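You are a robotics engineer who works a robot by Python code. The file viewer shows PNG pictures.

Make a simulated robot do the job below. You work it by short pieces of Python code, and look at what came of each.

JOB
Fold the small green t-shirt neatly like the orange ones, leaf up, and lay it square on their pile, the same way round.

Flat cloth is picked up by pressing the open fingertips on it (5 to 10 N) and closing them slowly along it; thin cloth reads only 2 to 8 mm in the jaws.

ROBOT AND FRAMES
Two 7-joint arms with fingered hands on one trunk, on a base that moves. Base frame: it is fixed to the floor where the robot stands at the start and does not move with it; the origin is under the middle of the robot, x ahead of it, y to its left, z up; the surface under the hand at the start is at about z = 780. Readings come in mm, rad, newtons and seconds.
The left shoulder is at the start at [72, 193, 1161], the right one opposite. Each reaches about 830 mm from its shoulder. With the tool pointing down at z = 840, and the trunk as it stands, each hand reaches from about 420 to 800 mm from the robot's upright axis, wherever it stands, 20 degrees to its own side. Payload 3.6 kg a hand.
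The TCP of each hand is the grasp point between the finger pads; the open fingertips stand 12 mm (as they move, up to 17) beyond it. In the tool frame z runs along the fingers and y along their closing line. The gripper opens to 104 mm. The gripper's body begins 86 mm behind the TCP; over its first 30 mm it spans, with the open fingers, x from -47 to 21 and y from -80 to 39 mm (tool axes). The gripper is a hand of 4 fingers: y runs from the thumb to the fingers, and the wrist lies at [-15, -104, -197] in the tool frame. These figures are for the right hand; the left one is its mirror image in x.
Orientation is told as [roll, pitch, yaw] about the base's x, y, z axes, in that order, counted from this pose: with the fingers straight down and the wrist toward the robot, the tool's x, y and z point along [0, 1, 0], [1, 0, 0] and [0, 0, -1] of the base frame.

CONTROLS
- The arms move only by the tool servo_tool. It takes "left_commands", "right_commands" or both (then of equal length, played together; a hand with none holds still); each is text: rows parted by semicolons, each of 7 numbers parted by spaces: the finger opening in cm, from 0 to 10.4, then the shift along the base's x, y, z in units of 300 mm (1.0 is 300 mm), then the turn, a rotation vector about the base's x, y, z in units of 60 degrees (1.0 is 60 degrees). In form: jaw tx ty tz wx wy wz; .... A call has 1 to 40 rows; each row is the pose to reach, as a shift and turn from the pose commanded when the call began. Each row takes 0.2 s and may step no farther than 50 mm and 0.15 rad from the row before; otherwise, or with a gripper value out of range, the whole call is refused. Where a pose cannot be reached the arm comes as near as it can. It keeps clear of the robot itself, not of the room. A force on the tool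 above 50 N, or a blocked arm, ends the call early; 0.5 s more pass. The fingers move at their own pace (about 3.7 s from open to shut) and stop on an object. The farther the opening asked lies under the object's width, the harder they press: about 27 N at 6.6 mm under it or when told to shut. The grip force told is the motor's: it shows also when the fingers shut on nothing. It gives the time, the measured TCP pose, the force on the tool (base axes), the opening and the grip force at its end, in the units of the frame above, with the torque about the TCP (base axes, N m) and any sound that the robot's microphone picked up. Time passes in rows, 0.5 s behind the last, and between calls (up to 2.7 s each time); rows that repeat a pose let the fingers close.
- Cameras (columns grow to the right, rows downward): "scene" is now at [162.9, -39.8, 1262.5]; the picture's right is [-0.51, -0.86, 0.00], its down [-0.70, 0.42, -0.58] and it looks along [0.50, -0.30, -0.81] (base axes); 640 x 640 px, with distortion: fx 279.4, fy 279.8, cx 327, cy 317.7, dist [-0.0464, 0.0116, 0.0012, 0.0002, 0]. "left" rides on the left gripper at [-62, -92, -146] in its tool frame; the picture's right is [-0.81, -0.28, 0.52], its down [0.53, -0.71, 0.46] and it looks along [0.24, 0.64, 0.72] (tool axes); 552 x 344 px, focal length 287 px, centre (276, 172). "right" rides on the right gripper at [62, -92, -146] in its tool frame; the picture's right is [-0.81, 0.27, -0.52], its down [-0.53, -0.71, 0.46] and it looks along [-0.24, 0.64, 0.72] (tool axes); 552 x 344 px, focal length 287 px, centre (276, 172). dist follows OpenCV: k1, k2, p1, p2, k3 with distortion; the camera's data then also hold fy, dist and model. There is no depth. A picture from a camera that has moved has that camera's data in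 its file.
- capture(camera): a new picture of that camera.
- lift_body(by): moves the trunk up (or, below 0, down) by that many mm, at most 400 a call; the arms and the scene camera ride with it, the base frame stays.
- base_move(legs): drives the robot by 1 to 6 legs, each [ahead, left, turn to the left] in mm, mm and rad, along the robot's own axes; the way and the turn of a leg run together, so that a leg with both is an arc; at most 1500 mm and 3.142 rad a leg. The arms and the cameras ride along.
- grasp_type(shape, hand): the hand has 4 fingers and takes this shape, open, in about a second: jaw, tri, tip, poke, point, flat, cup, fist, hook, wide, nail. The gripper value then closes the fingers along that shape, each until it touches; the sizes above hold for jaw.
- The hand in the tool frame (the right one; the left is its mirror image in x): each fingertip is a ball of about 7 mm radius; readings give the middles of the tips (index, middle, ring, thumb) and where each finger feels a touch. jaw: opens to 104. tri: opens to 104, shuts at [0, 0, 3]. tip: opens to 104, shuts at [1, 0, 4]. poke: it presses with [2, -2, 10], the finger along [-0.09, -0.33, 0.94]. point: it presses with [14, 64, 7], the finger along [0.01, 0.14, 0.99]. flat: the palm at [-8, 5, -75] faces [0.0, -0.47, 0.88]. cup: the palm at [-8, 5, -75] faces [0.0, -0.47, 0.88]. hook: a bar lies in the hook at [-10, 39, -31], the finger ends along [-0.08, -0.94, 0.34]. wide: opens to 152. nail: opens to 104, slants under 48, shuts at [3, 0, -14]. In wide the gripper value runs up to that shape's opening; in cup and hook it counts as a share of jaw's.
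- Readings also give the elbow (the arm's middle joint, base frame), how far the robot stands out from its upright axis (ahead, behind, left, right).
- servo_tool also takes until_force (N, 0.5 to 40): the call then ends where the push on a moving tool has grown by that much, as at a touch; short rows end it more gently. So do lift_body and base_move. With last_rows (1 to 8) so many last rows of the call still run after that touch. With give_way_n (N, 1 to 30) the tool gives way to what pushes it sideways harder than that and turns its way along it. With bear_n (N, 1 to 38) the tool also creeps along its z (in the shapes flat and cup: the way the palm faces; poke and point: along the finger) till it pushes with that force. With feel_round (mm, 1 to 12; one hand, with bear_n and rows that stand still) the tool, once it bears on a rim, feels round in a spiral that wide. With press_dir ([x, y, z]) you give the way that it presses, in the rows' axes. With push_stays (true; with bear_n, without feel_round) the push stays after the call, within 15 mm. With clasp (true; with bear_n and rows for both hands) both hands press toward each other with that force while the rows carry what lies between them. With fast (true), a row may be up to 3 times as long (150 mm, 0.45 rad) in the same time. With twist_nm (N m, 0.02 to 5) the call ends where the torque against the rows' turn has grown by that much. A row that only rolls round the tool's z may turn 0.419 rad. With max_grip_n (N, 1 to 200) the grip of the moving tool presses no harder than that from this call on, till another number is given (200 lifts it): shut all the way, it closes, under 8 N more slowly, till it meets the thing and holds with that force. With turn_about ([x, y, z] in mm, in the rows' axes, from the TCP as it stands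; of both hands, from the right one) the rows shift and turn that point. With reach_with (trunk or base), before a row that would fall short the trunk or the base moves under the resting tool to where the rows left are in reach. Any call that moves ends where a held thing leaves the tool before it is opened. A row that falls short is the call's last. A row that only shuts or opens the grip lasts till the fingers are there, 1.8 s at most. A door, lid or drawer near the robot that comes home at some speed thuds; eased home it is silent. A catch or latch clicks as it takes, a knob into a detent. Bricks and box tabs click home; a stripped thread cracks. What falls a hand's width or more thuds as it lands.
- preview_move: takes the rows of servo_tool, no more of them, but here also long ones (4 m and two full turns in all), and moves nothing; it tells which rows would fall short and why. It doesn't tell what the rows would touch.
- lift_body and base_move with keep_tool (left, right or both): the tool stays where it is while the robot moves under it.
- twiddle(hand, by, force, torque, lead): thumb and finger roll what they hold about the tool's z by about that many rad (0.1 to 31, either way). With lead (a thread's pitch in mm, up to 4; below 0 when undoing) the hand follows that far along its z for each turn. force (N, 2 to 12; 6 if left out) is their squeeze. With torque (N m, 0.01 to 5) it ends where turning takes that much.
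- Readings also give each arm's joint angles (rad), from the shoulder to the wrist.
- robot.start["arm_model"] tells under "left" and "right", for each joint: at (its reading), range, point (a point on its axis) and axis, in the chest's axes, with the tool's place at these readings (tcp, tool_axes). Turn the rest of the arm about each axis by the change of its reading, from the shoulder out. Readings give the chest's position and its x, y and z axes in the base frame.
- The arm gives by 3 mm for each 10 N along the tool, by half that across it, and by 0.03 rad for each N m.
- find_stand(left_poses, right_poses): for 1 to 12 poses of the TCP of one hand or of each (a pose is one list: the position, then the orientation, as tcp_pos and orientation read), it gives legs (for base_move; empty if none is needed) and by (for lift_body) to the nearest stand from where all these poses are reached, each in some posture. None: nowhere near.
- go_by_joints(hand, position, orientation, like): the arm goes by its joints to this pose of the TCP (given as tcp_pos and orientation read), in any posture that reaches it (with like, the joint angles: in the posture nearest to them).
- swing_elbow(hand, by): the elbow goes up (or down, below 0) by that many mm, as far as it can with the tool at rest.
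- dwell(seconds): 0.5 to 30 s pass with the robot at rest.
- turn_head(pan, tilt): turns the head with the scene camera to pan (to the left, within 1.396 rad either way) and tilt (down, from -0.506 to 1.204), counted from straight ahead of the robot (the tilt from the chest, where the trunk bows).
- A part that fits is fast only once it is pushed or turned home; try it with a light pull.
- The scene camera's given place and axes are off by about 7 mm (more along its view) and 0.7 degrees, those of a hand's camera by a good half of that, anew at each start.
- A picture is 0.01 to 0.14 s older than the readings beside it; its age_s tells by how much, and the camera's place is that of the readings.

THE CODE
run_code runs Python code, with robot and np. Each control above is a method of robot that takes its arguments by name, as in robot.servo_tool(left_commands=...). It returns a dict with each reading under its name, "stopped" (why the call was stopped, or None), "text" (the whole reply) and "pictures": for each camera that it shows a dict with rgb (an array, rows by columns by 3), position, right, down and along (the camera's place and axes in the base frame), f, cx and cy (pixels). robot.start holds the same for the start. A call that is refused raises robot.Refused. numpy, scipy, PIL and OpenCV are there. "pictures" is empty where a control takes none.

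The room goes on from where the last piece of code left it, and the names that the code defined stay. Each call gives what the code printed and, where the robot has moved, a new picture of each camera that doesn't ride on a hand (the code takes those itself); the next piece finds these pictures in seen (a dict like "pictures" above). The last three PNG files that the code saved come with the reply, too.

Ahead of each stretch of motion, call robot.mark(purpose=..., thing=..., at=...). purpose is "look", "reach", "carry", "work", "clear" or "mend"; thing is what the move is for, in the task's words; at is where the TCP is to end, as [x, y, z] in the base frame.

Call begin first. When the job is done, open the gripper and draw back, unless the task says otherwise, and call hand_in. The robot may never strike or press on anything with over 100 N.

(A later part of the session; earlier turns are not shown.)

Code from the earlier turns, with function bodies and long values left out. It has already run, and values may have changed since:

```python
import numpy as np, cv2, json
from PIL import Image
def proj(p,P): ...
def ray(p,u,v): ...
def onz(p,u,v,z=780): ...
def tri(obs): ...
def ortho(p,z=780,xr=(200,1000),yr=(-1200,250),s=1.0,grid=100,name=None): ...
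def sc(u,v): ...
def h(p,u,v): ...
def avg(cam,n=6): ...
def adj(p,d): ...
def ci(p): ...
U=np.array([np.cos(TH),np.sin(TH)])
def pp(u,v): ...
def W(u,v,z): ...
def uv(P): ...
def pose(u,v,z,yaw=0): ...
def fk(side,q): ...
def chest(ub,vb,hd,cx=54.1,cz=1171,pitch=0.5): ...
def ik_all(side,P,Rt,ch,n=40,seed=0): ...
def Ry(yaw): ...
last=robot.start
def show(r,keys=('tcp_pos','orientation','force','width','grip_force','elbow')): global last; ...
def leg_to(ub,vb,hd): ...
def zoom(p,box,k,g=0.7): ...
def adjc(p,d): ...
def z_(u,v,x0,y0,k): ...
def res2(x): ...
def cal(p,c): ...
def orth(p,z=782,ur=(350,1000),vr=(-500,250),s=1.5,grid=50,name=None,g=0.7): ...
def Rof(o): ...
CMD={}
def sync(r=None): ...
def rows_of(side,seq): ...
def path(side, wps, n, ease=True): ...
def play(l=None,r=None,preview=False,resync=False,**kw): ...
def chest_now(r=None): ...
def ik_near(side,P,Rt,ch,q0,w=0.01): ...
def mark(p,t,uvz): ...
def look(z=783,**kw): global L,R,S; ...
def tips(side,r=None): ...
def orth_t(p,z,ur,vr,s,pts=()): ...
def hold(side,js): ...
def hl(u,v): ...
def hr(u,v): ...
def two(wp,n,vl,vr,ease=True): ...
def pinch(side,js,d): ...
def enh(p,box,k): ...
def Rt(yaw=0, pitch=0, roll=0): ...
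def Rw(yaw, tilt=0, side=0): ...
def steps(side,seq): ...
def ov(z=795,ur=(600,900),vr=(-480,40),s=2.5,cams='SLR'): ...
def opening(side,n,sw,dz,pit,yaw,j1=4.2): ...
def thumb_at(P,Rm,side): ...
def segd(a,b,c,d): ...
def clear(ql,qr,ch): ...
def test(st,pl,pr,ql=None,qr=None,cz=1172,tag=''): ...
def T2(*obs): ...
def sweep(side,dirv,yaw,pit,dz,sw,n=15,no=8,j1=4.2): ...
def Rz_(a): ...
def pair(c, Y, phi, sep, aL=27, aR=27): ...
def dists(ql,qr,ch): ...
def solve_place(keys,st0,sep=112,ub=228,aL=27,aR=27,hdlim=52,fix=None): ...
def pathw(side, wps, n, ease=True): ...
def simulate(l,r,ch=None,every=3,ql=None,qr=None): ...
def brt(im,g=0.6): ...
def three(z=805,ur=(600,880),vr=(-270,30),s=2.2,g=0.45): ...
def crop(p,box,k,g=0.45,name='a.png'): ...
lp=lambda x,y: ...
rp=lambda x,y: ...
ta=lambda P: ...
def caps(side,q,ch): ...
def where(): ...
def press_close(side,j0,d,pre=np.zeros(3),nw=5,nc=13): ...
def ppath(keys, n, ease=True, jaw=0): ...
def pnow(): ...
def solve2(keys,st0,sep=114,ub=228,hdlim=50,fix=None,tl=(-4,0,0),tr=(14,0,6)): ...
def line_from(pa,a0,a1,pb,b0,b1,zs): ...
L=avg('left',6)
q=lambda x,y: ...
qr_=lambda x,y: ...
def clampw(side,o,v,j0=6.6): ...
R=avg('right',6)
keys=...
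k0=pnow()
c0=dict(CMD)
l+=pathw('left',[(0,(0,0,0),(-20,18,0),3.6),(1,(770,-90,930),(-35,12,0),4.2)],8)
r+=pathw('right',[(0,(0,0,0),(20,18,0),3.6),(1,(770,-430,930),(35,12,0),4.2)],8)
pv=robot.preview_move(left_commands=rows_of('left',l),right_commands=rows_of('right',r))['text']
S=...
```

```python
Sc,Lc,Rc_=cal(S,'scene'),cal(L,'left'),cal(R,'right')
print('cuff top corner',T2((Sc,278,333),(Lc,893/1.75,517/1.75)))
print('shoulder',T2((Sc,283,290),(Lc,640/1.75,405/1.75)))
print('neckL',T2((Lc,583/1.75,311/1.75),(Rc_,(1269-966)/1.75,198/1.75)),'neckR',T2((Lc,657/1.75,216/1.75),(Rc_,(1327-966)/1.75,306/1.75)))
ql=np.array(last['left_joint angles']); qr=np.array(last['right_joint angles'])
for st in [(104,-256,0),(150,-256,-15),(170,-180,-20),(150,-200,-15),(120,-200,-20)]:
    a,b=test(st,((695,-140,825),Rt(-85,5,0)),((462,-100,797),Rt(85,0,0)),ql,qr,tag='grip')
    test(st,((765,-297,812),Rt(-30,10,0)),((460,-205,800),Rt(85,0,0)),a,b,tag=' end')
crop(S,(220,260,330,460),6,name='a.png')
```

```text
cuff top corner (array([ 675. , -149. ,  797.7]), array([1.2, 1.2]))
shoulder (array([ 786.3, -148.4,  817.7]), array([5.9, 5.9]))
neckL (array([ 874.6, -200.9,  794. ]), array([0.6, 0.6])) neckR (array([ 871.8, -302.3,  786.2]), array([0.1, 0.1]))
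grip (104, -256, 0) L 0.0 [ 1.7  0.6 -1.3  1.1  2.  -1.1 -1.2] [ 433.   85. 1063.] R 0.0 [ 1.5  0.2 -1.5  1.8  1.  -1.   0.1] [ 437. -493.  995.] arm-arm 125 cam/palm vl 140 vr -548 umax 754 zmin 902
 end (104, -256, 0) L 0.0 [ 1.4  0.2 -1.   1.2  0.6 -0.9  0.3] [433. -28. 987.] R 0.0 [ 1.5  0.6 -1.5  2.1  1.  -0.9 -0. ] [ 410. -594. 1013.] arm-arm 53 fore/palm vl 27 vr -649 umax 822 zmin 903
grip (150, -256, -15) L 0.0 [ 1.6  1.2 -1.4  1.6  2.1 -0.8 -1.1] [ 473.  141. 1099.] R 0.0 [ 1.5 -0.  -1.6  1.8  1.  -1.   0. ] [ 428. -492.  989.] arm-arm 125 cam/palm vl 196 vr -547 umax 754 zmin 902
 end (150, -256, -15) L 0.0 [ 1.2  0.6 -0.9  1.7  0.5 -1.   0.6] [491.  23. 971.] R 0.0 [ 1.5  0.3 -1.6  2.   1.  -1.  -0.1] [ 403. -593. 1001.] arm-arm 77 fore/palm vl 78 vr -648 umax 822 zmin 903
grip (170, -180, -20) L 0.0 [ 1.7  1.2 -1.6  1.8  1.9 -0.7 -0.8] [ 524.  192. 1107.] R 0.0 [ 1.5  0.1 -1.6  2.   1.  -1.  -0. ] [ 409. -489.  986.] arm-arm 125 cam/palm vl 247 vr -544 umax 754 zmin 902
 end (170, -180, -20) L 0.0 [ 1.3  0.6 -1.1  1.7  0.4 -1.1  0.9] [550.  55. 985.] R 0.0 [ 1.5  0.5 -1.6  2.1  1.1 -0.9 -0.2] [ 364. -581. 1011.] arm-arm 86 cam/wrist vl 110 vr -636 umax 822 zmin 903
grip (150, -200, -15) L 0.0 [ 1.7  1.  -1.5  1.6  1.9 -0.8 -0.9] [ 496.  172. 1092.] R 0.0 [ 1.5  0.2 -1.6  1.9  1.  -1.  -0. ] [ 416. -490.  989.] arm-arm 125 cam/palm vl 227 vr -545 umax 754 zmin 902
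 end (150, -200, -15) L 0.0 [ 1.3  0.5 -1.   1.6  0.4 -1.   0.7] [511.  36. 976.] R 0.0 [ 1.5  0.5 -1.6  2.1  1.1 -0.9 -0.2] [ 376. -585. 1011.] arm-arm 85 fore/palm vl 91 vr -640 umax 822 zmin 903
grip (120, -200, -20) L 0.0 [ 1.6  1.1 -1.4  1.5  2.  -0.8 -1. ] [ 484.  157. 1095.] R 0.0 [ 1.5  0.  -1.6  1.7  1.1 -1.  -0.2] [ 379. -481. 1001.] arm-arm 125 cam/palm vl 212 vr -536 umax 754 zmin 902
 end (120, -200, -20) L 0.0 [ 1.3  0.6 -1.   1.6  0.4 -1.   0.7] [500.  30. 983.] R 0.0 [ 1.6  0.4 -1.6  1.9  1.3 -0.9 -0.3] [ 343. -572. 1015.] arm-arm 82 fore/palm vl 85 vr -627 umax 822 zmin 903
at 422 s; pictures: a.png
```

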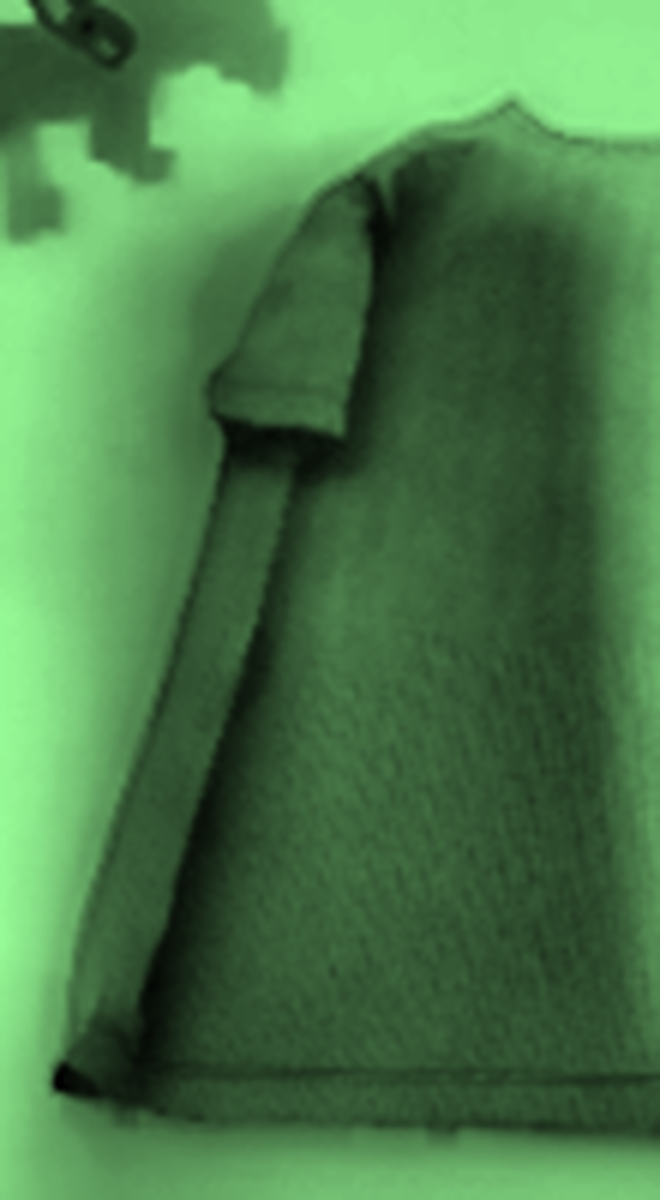

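```python
mark('reach','green t-shirt, left sleeve and left hem corner',(705,-140,805))
l=pathw('left',[(0,(0,0,0),(-35,12,0),4.2),(1,(705,-135,872),(-85,-12,0),4.2)],14)
r=pathw('right',[(0,(0,0,0),(35,12,0),4.2),(0.5,(560,-300,915),(62,6,0),4.2),(1,(463,-112,850),(87,0,0),4.2)],14)
print(steps('left',l),steps('right',r)); simulate(l,r,every=3)
pv=robot.preview_move(left_commands=rows_of('left',l),right_commands=rows_of('right',r))['text']; print(pv)
S1,L1,R1=Sc,Lc,Rc_
if pv.startswith('every'): play(l,r); look()
```

```text
(np.float64(8.71882133407669), 0.08607080106362452) (np.float64(40.639199407299294), 0.08328157550513834)
0 0.0 [ 2.   0.8 -1.6  1.4  1.6 -0.6 -0.1] 0.0 [ 1.7  0.8 -1.2  1.5  1.3 -0.8 -0.1] arm-arm 259 fing/fing vl 197 vr -715 umax 824 zmin 1017
3 0.0 [ 1.9  0.8 -1.5  1.3  1.7 -0.8 -0.4] 0.0 [ 1.6  0.9 -1.2  1.9  1.3 -0.9  0. ] arm-arm 213 fing/fing vl 184 vr -739 umax 810 zmin 1013
6 0.0 [ 1.9  0.7 -1.5  1.2  1.8 -0.9 -0.6] 0.0 [ 1.6  0.9 -1.3  2.1  1.2 -0.9  0.1] arm-arm 177 fing/fing vl 163 vr -726 umax 790 zmin 1006
9 0.0 [ 1.9  0.6 -1.5  1.1  1.9 -1.1 -0.8] 0.0 [ 1.6  0.6 -1.4  2.1  1.1 -1.   0.2] arm-arm 153 cam/palm vl 139 vr -661 umax 777 zmin 991
12 0.0 [ 1.9  0.5 -1.6  1.1  1.9 -1.2 -1. ] 0.0 [ 1.6  0.3 -1.5  2.   1.1 -1.   0.1] arm-arm 136 cam/palm vl 121 vr -580 umax 769 zmin 962
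13 0.0 [ 1.9  0.5 -1.6  1.1  1.9 -1.2 -1. ] 0.0 [ 1.6  0.3 -1.5  1.9  1.1 -1.   0.1] arm-arm 127 fore/palm vl 118 vr -560 umax 770 zmin 955
every row is in reach
left fingertips at the last pose, as now bent (base frame): [[641.0, -326.0, 861.0], [658.0, -328.0, 861.0], [675.0, -333.0, 865.0], [656.0, -272.0, 874.0]]
right fingertips at the last pose, as now bent (base frame): [[424.0, -191.0, 845.0], [441.0, -196.0, 845.0], [457.0, -200.0, 848.0], [414.0, -247.0, 846.0]]
t 425.1 stopped None
left uvz [ 704.8 -135.2  871.3] ori [0.002, 0.213, -1.723] F [-0.5, -1.1, 0.4] w 41.8 g 0.1 elb [ 461.   63. 1122.] q [1.925, 0.511, -1.569, 1.1, 1.847, -1.189, -0.974]
right uvz [ 462.5 -111.9  849. ] ori [0.0, 0.005, 1.276] F [0.1, 0.2, -0.3] w 40.0 g 0.0 elb [ 452. -504. 1029.] q [1.609, 0.269, -1.484, 1.913, 1.084, -1.038, 0.091]
robot x, y, heading [39.8, -273.9, -0.247]; stands out [660.0, 260.0, 380.0, 300.0]; chest position [92.7, -285.8, 1172.6];
at 425 s; pictures: scene, h.png, s.png
```

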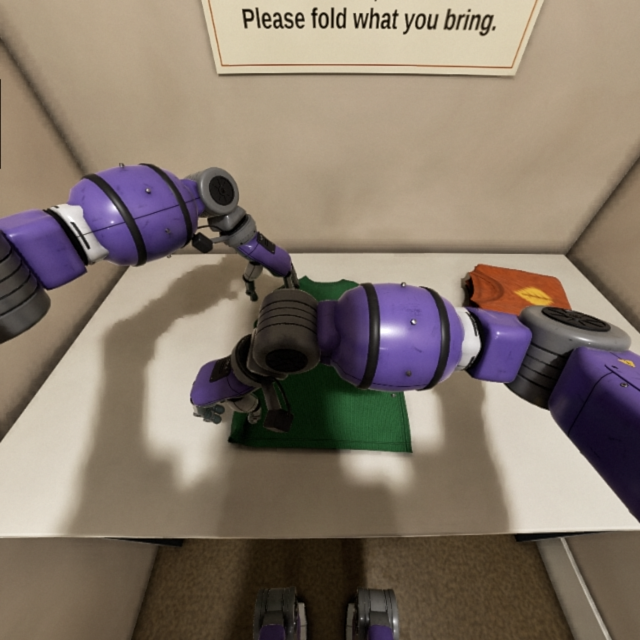

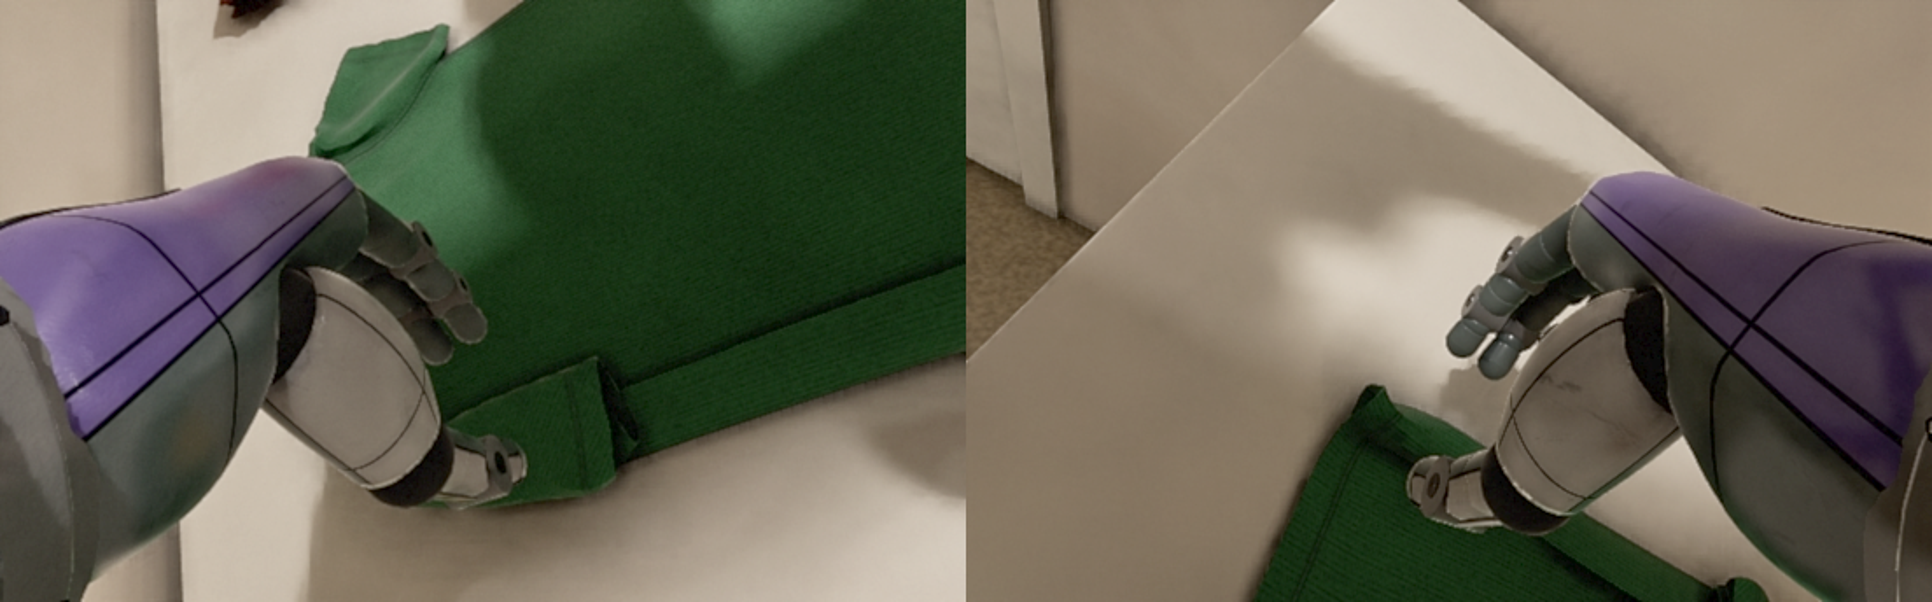

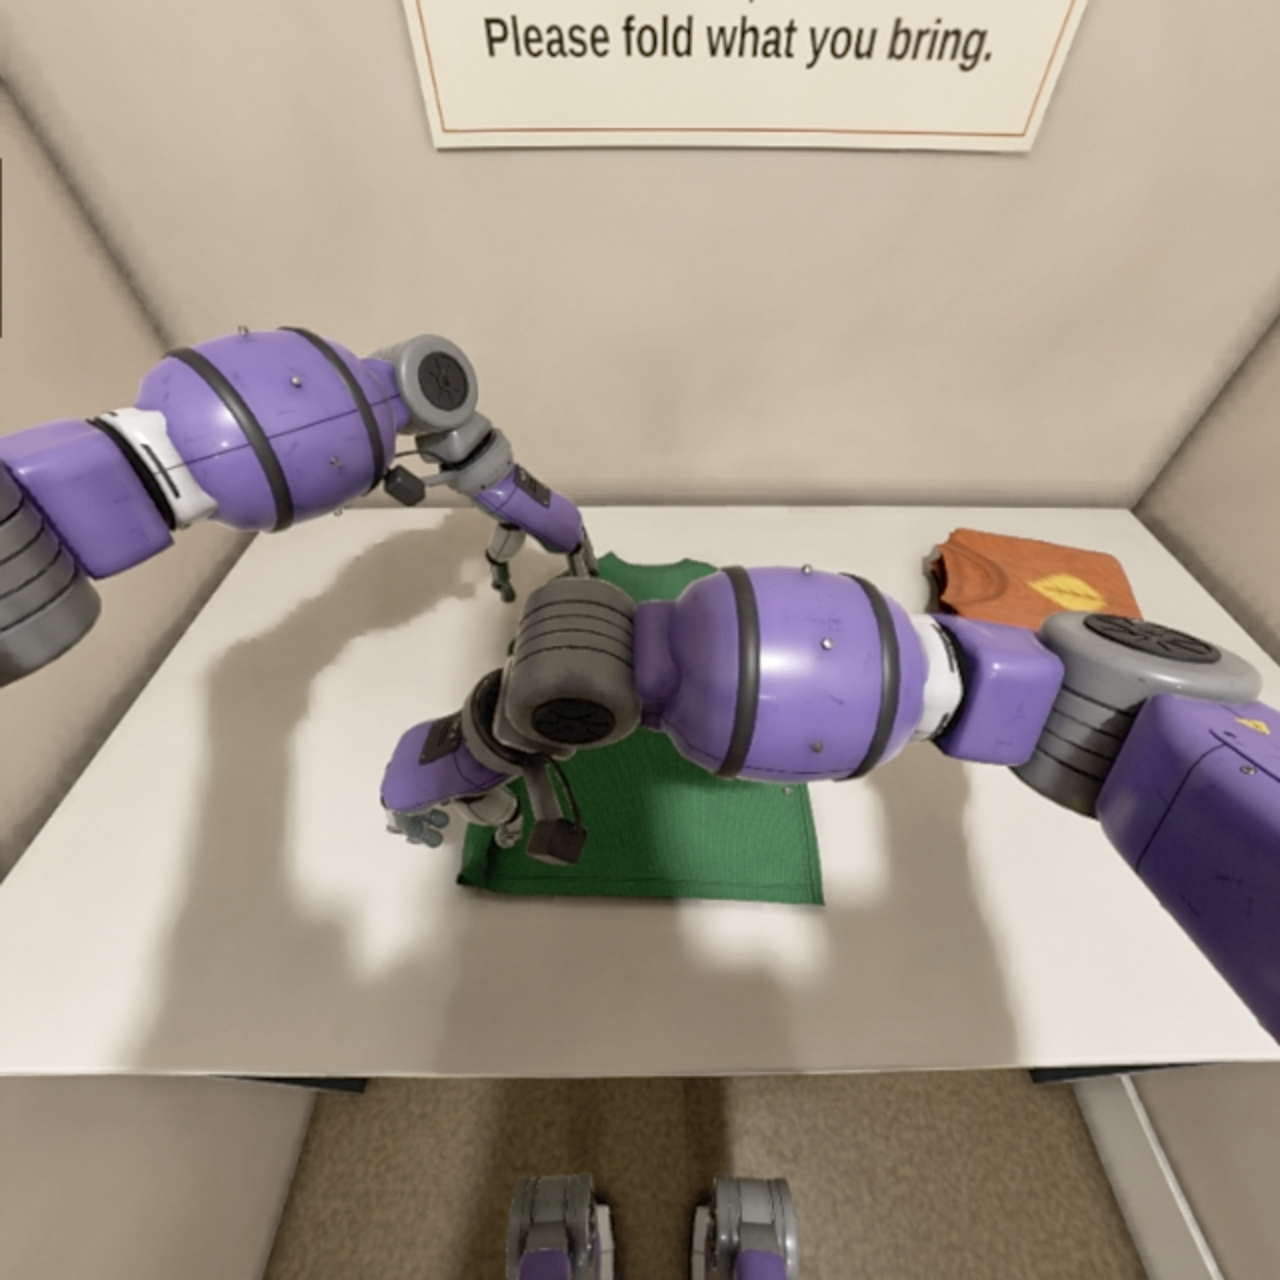

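```python
L=avg('left',10);R=avg('right',10); Lc,Rc_=cal(L,'left'),cal(R,'right')
crop(L,(240,170,420,310),6,name='a.png'); crop(R,(150,200,350,344),6,name='b.png'); crop(R,(330,280,480,344),6,name='c.png')
print('cuff corner',T2((Lc,341,203.5),(L1,893/1.75,517/1.75),(S1,278,333)))
```

```text
cuff corner (array([ 672.7, -149.1,  799.9]), array([2.3, 2. , 1.8]))
at 425 s; pictures: a.png, b.png, c.png
```

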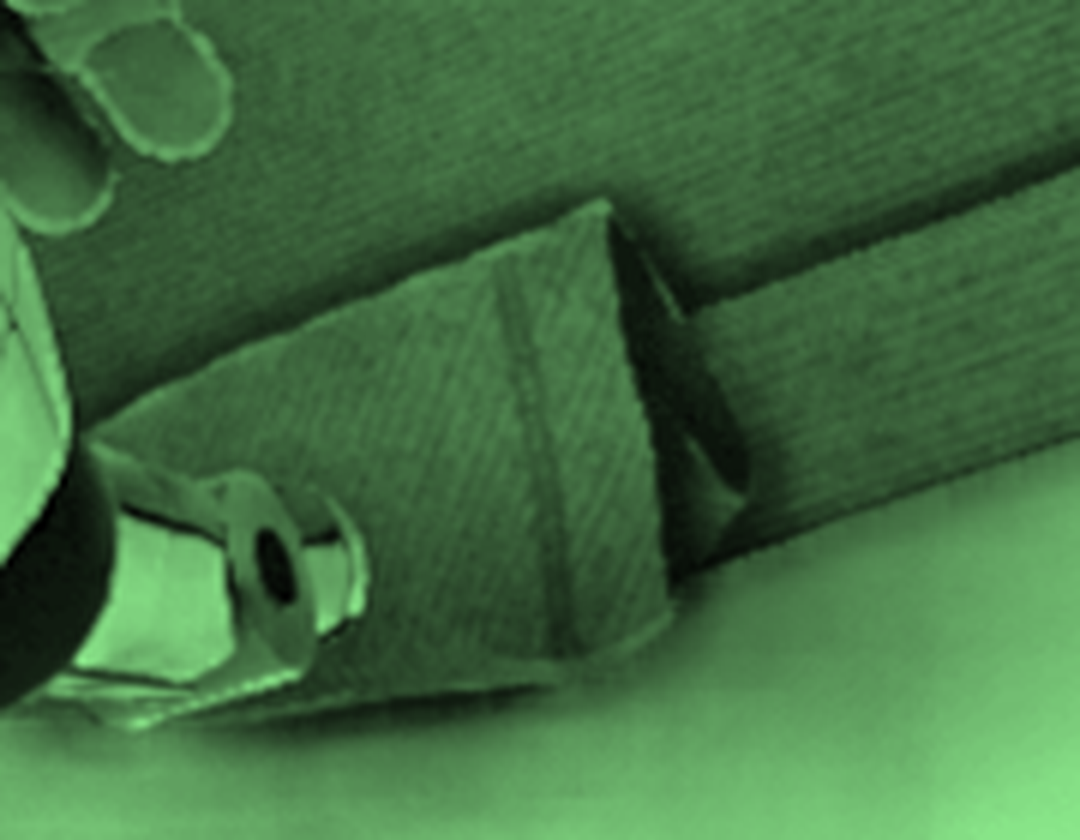

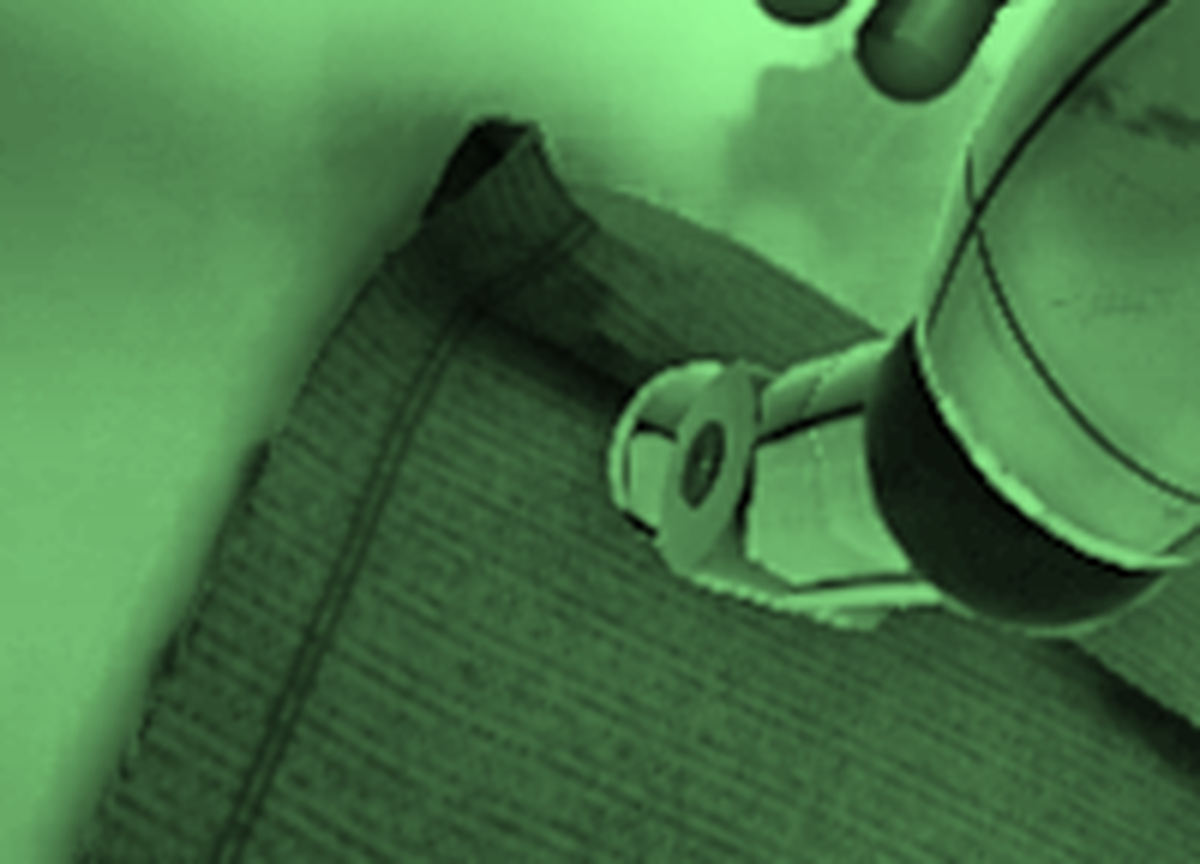

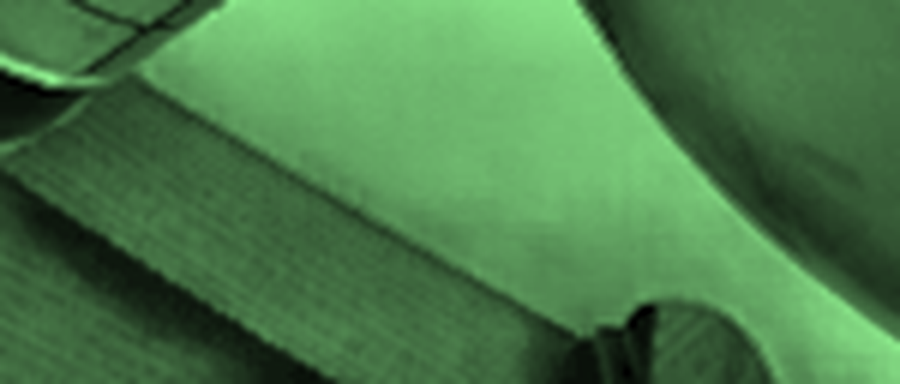

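```python
def line_u(obs,us):
    N=[];D=[]
    for p,a0,a1 in obs:
        o,d0=ray(p,*a0);_,d1=ray(p,*a1); n=np.cross(d0,d1); n/=np.linalg.norm(n); N.append(n); D.append(n@o)
    out=[]
    for u_ in us:
        A=np.array(N+[np.r_[U,0]*10]); b=np.array(D+[u_*10]); x=np.linalg.lstsq(A,b,rcond=None)[0]; out.append(uv(x).round(1))
    return out
sx=lambda x,y:(220+x/6,260+y/6); ax=lambda x,y:(240+x/6,170+y/6); cx_=lambda x,y:(330+x/6,280+y/6); bx=lambda x,y:(150+x/6,200+y/6)
print('ridge',line_u([(Lc,ax(700,315),ax(1070,168)),(Rc_,cx_(10,178),cx_(300,380))],[560,620]))
print('seam',line_u([(Lc,ax(700,572),ax(1070,435)),(Rc_,cx_(150,78),cx_(570,332))],[560,620]))
print('peak',T2((Rc_,*bx(530,128)),(S1,*sx(72,1065))))
print('sleeve edge',line_u([(Lc,ax(150,400),ax(600,205)),(S1,sx(372,290),sx(343,435)),(L1,(760/1.75,455/1.75),(890/1.75,514/1.75))],[675,700,720,740]))
print('cuff left top',T2((Lc,*ax(670,605)),(S1,*sx(215,412))))
print([uv(onz(Rc_,*bx(*p),784)).round() for p in [(425,215),(330,350),(100,790),(480,310)]])
```

```text
ridge [array([ 560. , -125.2,  801.8]), array([ 620. , -129.6,  792.2])]
seam [array([560. , -98. , 797.2]), array([620. , -99.7, 792.8])]
peak (array([ 439.3, -110.3,  835.1]), array([0.5, 0.5]))
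sleeve edge [array([ 675. , -148.5,  800.5]), array([ 700. , -149.4,  800.3]), array([ 720. , -150.1,  800.2]), array([ 740. , -150.8,  800.1])]
cuff left top (array([684.7, -99. , 801.3]), array([1.1, 1.1]))
[array([ 445., -101.,  784.]), array([ 441., -122.,  784.]), array([ 436., -174.,  784.]), array([ 457., -109.,  784.])]
at 425 s; pictures: none, as the robot has not moved
```

```python
oL=(-85,-20,0); oR=(88,0,0)
l=pathw('left',[(0,(0,0,0),(-85,-12,0),4.2),(1,(697,-146,807.5),oL,4.2)],7)
r=pathw('right',[(0,(0,0,0),(87,0,0),4.2),(1,(459,-102,800),oR,4.2)],7)
c0=dict(CMD); CMD['left']=l[-1][:2]
l+=pathw('left',[(0,(0,0,0),oL,4.2),(0.55,(697,-134.5,804),oL,2.0),(1,(697,-138,810),oL,0)],11,ease=False); l+=[l[-1]]
CMD.update(c0); r+=[r[-1]]*(len(l)-len(r))
play(l,r)
mark('work','green t-shirt, pinch the left hem corner',(459,-108,793))
r=press_close('right',4.2,-7,nw=3,nc=11)
play(None,r,resync=False,bear_n=6); CMD['right']=(np.array(last['right_tcp_pos'],float),CMD['right'][1])
look(); print(tips('left').round(),tips('right').round())
L=avg('left',6);R=avg('right',6); crop(L,(200,150,400,310),5,name='a.png')
```

```text
t 429.6 stopped None
left uvz [ 696.9 -138.   809.3] ori [-0.003, 0.351, -1.724] F [-0.6, -0.2, -0.1] w 2.3 g 27.2 elb [ 468.   36. 1102.] q [1.866, 0.417, -1.663, 1.03, 1.744, -1.143, -0.927]
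right uvz [ 458.4 -102.4  798.9] ori [0.0, 0.004, 1.293] F [0.0, 0.5, -0.3] w 40.0 g 0.1 elb [ 443. -494. 1007.] q [1.538, 0.239, -1.559, 1.815, 1.023, -0.942, 0.037]
robot x, y, heading [39.8, -273.9, -0.247]; stands out [660.0, 260.0, 360.0, 290.0]; chest position [92.5, -285.8, 1173.4]; 
t 435.4 stopped None
left uvz [ 696.6 -138.   809.2] ori [-0.003, 0.351, -1.724] F [-0.6, -0.3, -0.1] w 1.4 g 27.2 elb [ 468.   36. 1102.] q [1.866, 0.417, -1.663, 1.03, 1.744, -1.143, -0.925]
right uvz [ 458.9 -108.2  791.1] ori [-0.002, 0.0, 1.293] F [0.4, 1.4, 5.0] w 3.8 g 27.5 elb [ 439. -500. 1003.] q [1.522, 0.258, -1.562, 1.815, 1.014, -0.923, 0.017]
robot x, y, heading [39.8, -273.9, -0.247]; stands out [660.0, 260.0, 360.0, 290.0]; chest position [92.3, -285.8, 1173.4]; 
[[ 682. -143.  805.]
 [ 708. -145.  801.]
 [ 724. -138.  808.]
 [ 697. -140.  809.]] [[ 449. -102.  788.]
 [ 471.  -99.  788.]
 [ 488. -104.  791.]
 [ 459. -109.  791.]]
at 444 s; pictures: scene, h.png, s.png, a.png
```

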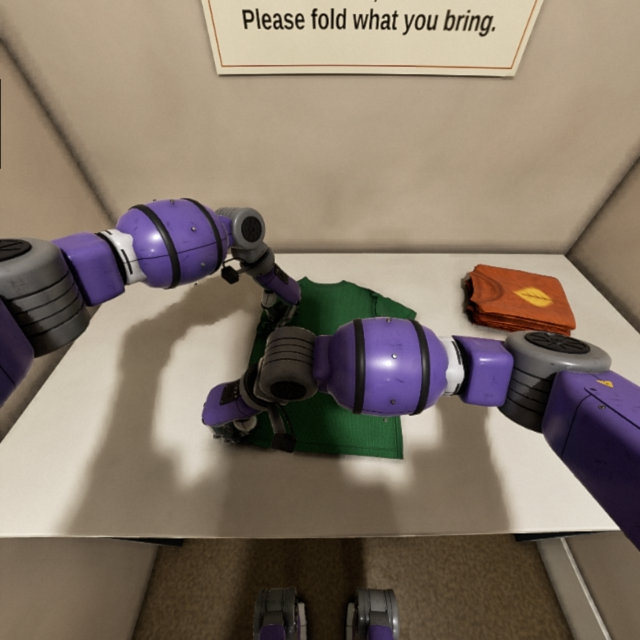

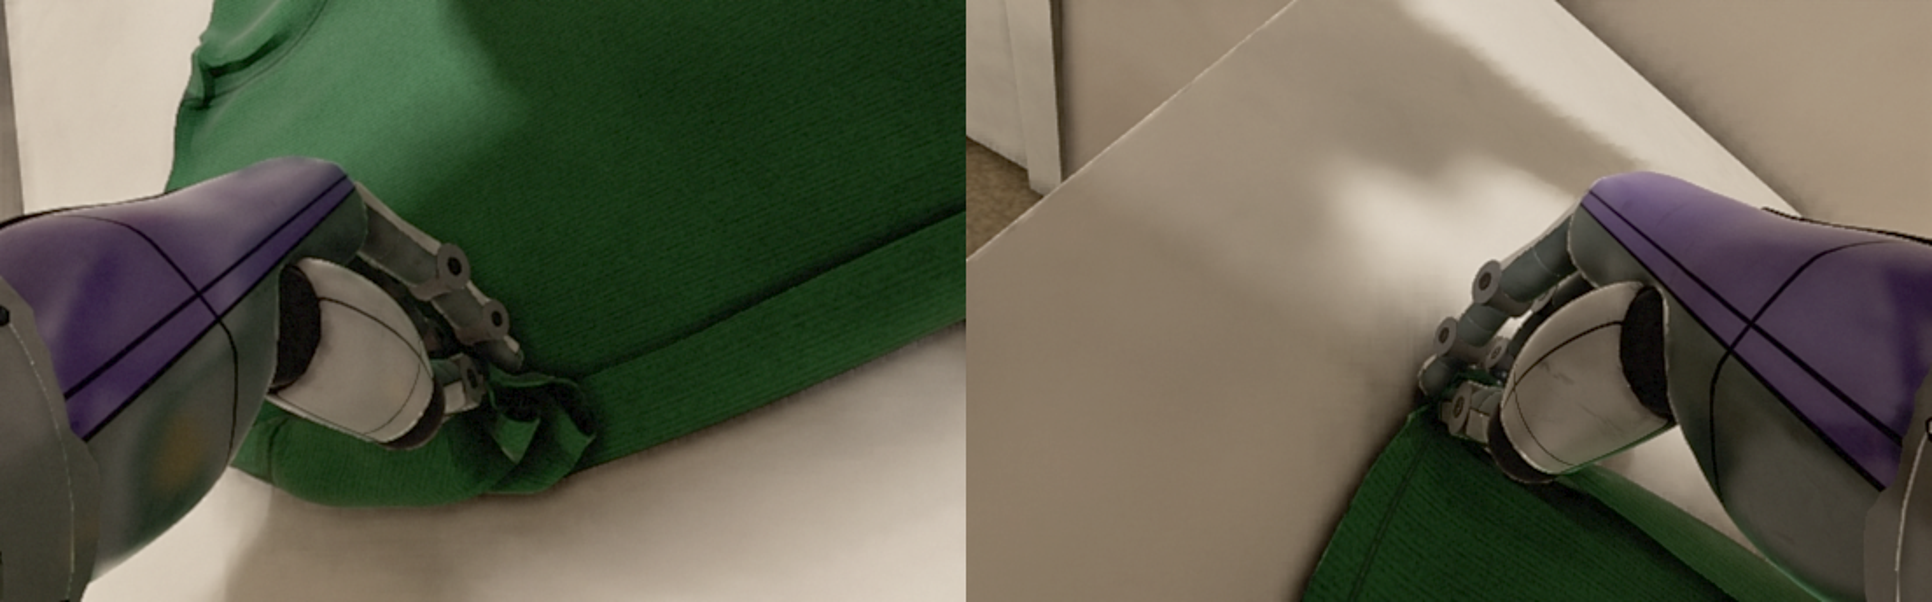

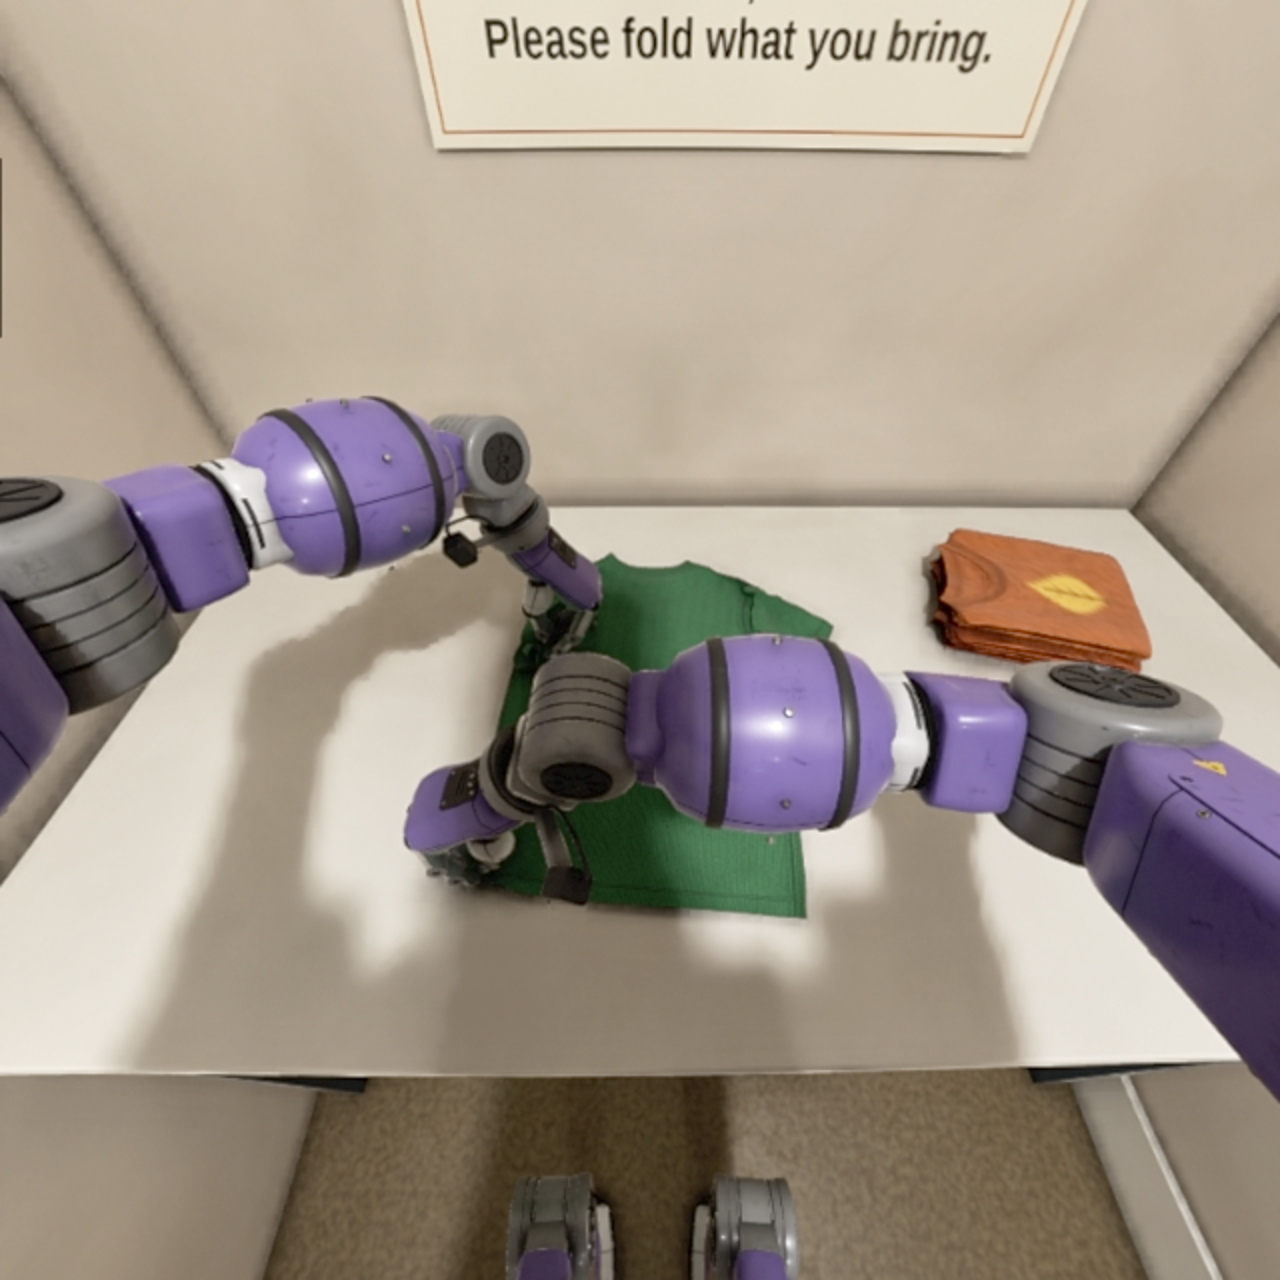

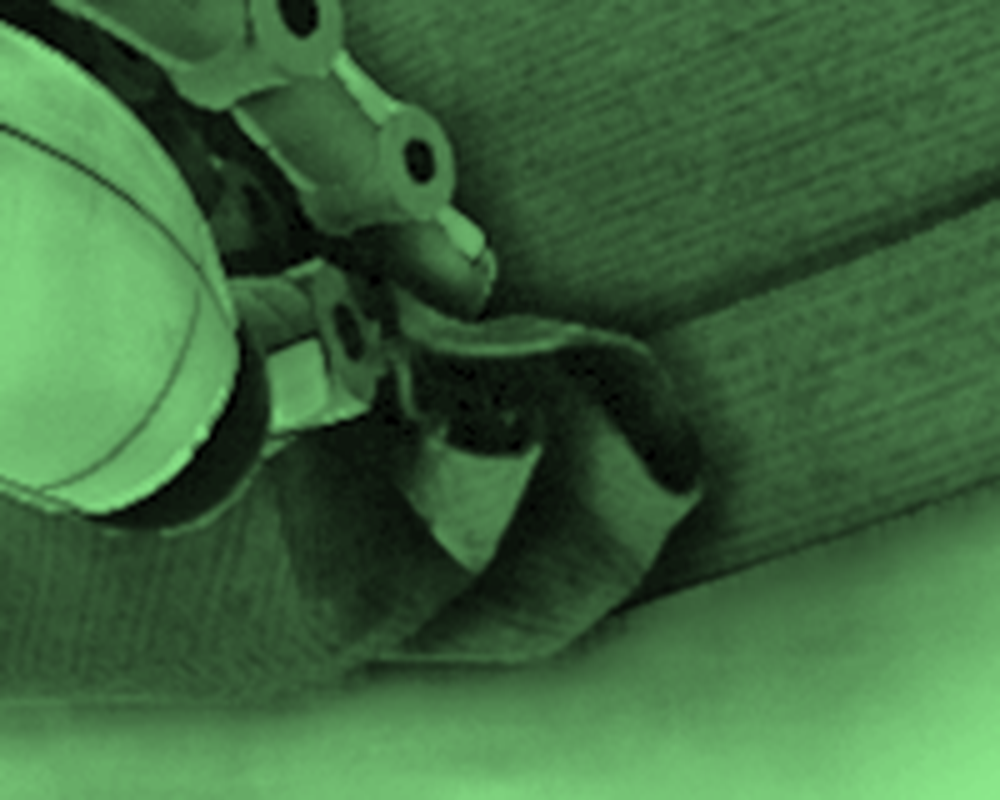

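```python
S=avg('scene',6); Sc=cal(S,'scene')
for nm,p in dict(hemR=(403,458.5),neckL=(305.5,276.5),neckR=(343.5,280),tipR=(416,313)).items(): print(nm,uv(onz(Sc,*p,786)).round())
mark('work','green t-shirt, fold the left side over',(762,-286,812))
l=pathw('left',[(0,(0,0,0),(-85,-20,0),0),(0.45,(705,-148,865),(-80,-10,0),0),(1,(728,-190,895),(-62,0,0),0)],9)
r=pathw('right',[(0,(0,0,0),(88,0,0),0),(0.5,(459,-112,825),(88,0,0),0),(1,(458,-135,845),(88,0,0),0)],9)
print(steps('left',l)); simulate(l,r,every=4)
play(l,r); look()
```

```text
hemR [ 421. -382.  786.]
neckL [ 883. -199.  786.]
neckR [ 868. -302.  786.]
tipR [ 746. -472.  786.]
(np.float64(15.630898576577746), 0.08529098592952249)
0 0.0 [ 1.9  0.4 -1.6  1.1  1.8 -1.1 -0.9] 0.0 [ 1.5  0.3 -1.6  1.8  1.  -0.9  0. ] arm-arm 121 cam/wrist vl 98 vr -556 umax 764 zmin 902
4 0.0 [ 1.9  0.5 -1.6  1.1  1.8 -1.1 -0.8] 0.0 [ 1.6  0.3 -1.5  1.9  1.1 -1.   0.1] arm-arm 129 cam/wrist vl 124 vr -562 umax 765 zmin 934
8 0.0 [ 1.9  0.5 -1.6  1.2  1.8 -0.9 -0.5] 0.0 [ 1.6  0.3 -1.5  2.   1.1 -1.   0.1] arm-arm 115 cam/wrist vl 129 vr -583 umax 781 zmin 950
t 451.4 stopped None
left uvz [ 727.6 -190.   894.3] ori [0.0, -0.002, -1.33] F [-1.1, -0.3, 0.0] w 1.2 g 27.2 elb [ 456.   75. 1123.] q [1.925, 0.552, -1.559, 1.253, 1.765, -0.88, -0.494]
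right uvz [ 457.8 -135.8  842.9] ori [-0.002, 0.003, 1.293] F [-0.1, 0.2, -0.1] w 1.2 g 27.1 elb [ 446. -528. 1027.] q [1.599, 0.349, -1.492, 1.974, 1.094, -1.019, 0.056]
robot x, y, heading [39.8, -273.9, -0.247]; stands out [680.0, 260.0, 400.0, 330.0]; chest position [92.8, -285.8, 1172.1];
at 453 s; pictures: scene, h.png, s.png
```

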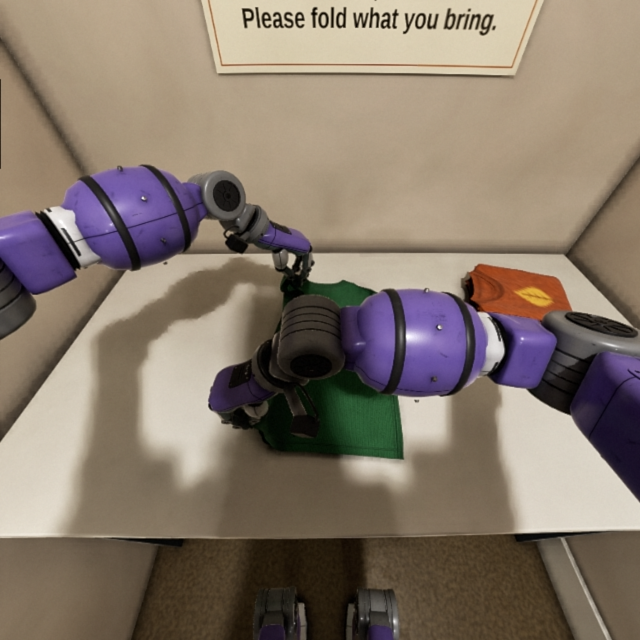

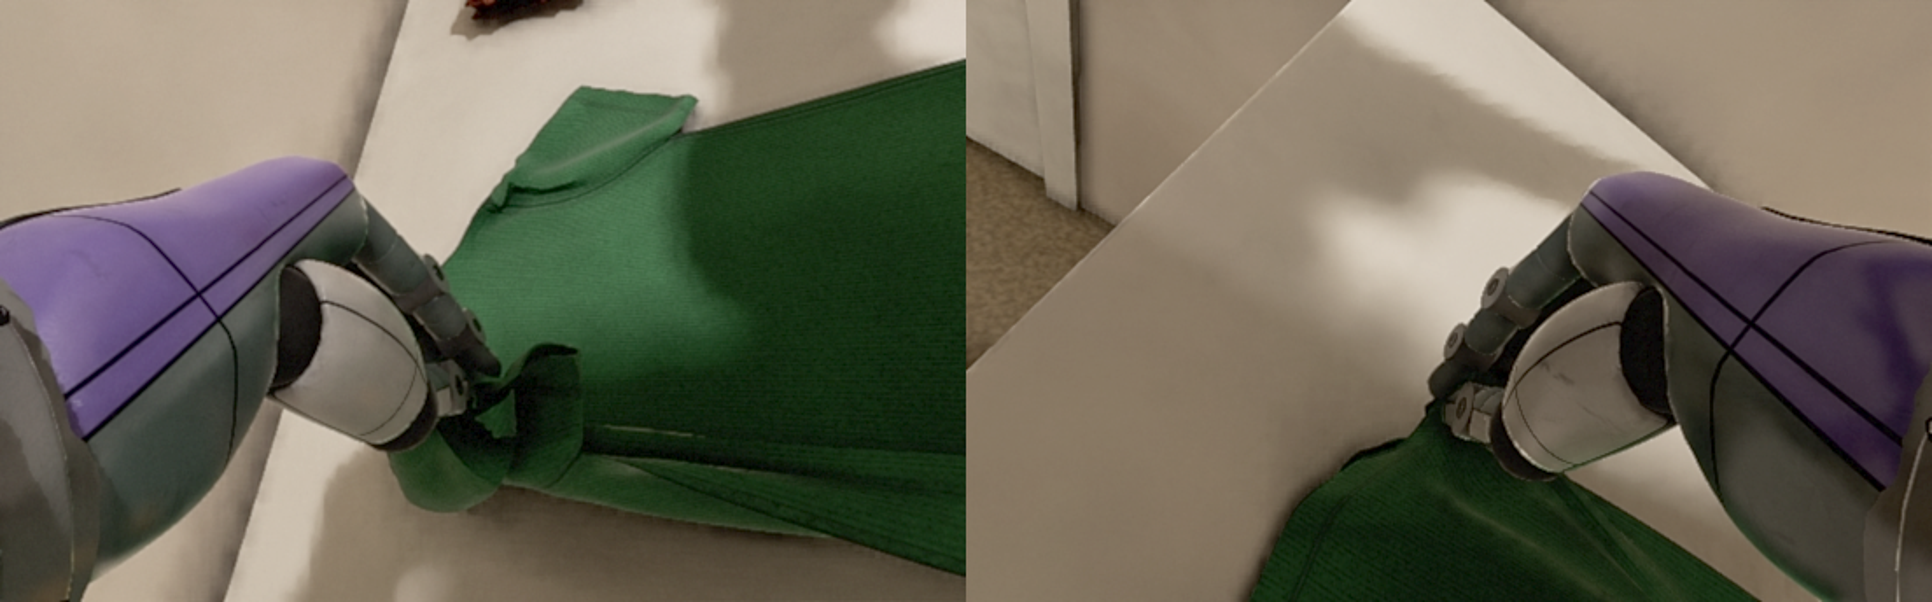

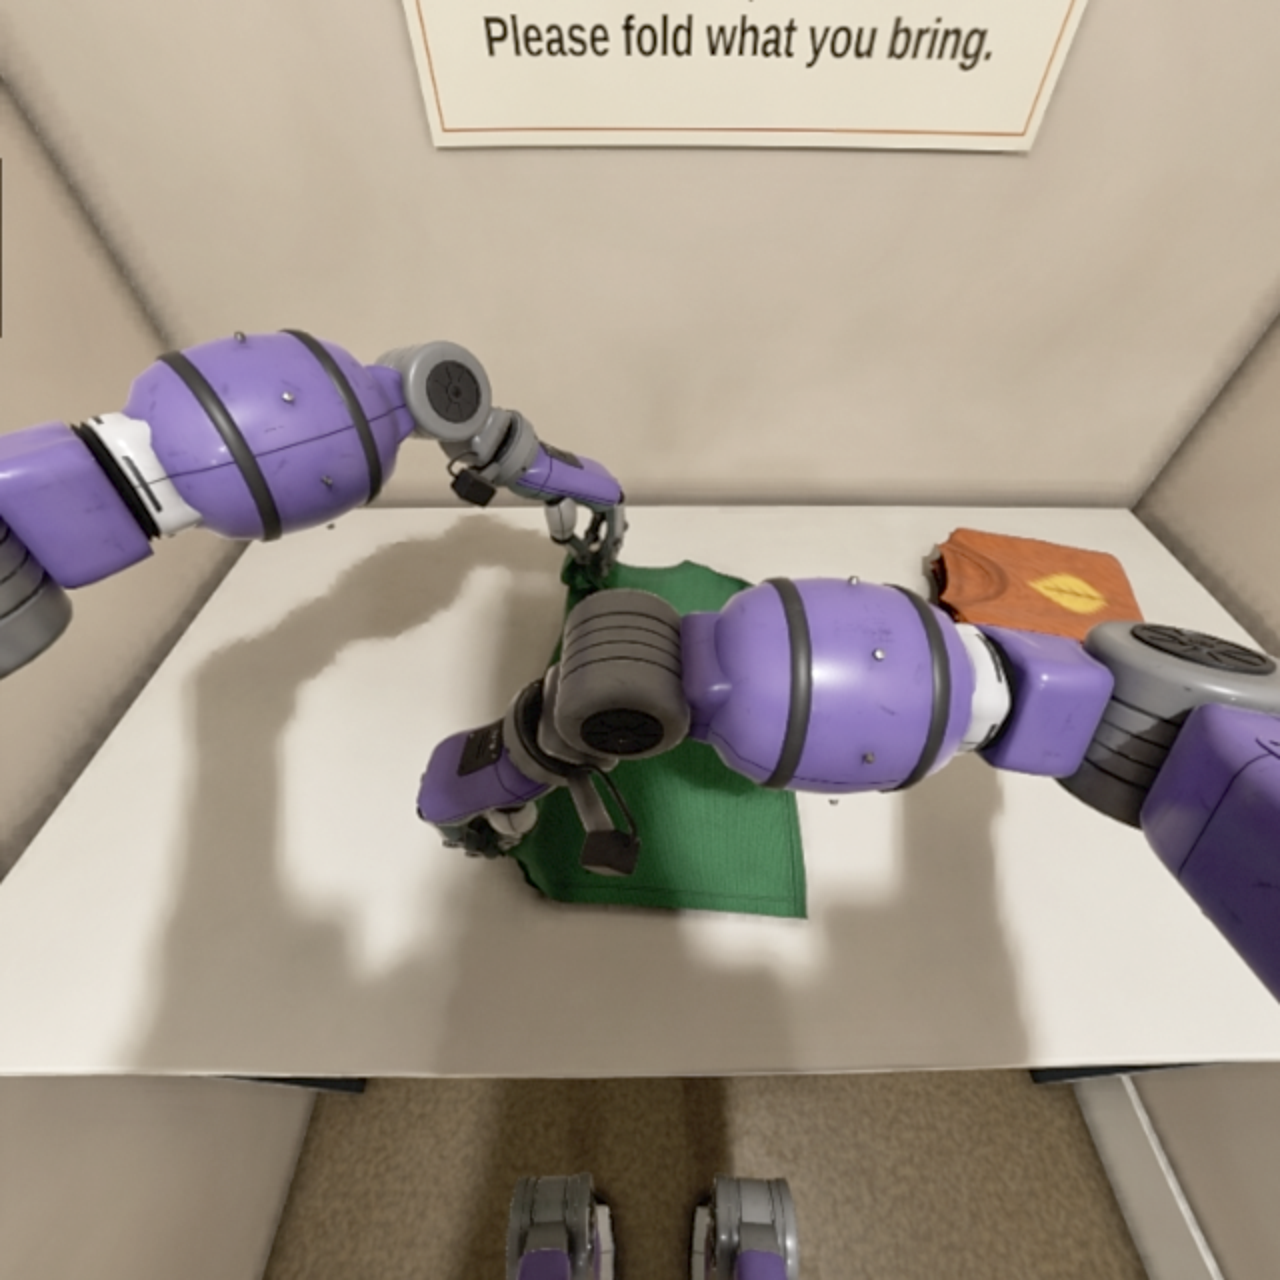

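```python
l=pathw('left',[(0,(0,0,0),(-62,0,0),0),(0.5,(750,-245,872),(-45,5,0),0),(1,(758,-285,815),(-36,8,0),0)],10)
r=pathw('right',[(0,(0,0,0),(88,0,0),0),(0.5,(457,-168,835),(88,0,0),0),(1,(456,-188,803),(88,0,0),0)],10)
print(steps('left',l)); simulate(l,r,every=4)
play(l,r); look(); L=avg('left',6); R=avg('right',6); S=avg('scene',6); three(800,(400,900),(-420,-80),1.9)
```

```text
(np.float64(16.10574711693427), 0.06971867447730108)
0 0.0 [ 1.9  0.5 -1.6  1.3  1.7 -0.8 -0.4] 0.0 [ 1.6  0.4 -1.5  2.   1.1 -1.   0.1] arm-arm 112 cam/wrist vl 126 vr -588 umax 785 zmin 950
4 0.0 [ 1.9  0.4 -1.7  1.3  1.4 -0.7  0.1] 0.0 [ 1.6  0.5 -1.5  2.   1.1 -1.   0. ] arm-arm 94 cam/wrist vl 100 vr -615 umax 806 zmin 940
8 0.0 [ 1.8  0.3 -1.7  1.2  1.1 -0.6  0.5] 0.0 [ 1.5  0.5 -1.5  2.   1.1 -0.9 -0. ] arm-arm 85 cam/wrist vl 67 vr -632 umax 815 zmin 914
9 0.0 [ 1.8  0.3 -1.7  1.2  1.  -0.6  0.5] 0.0 [ 1.5  0.5 -1.5  2.   1.1 -0.9 -0.1] arm-arm 85 cam/wrist vl 61 vr -633 umax 815 zmin 908
t 455.4 stopped None
left uvz [ 757.7 -284.8  814. ] ori [0.002, -0.138, -0.871] F [-2.4, 0.9, 0.1] w 1.2 g 26.9 elb [ 473.    4. 1088.] q [1.831, 0.311, -1.751, 1.19, 1.033, -0.532, 0.574]
right uvz [ 456.2 -188.4  801.1] ori [-0.002, 0.003, 1.293] F [1.7, -0.6, 1.2] w 1.2 g 26.9 elb [ 418. -578. 1015.] q [1.513, 0.515, -1.529, 2.016, 1.072, -0.925, -0.061]
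robot x, y, heading [39.8, -273.9, -0.247]; stands out [700.0, 260.0, 330.0, 380.0]; chest position [92.4, -285.7, 1173.7];
at 456 s; pictures: scene, s.png, a.png, h.png
```

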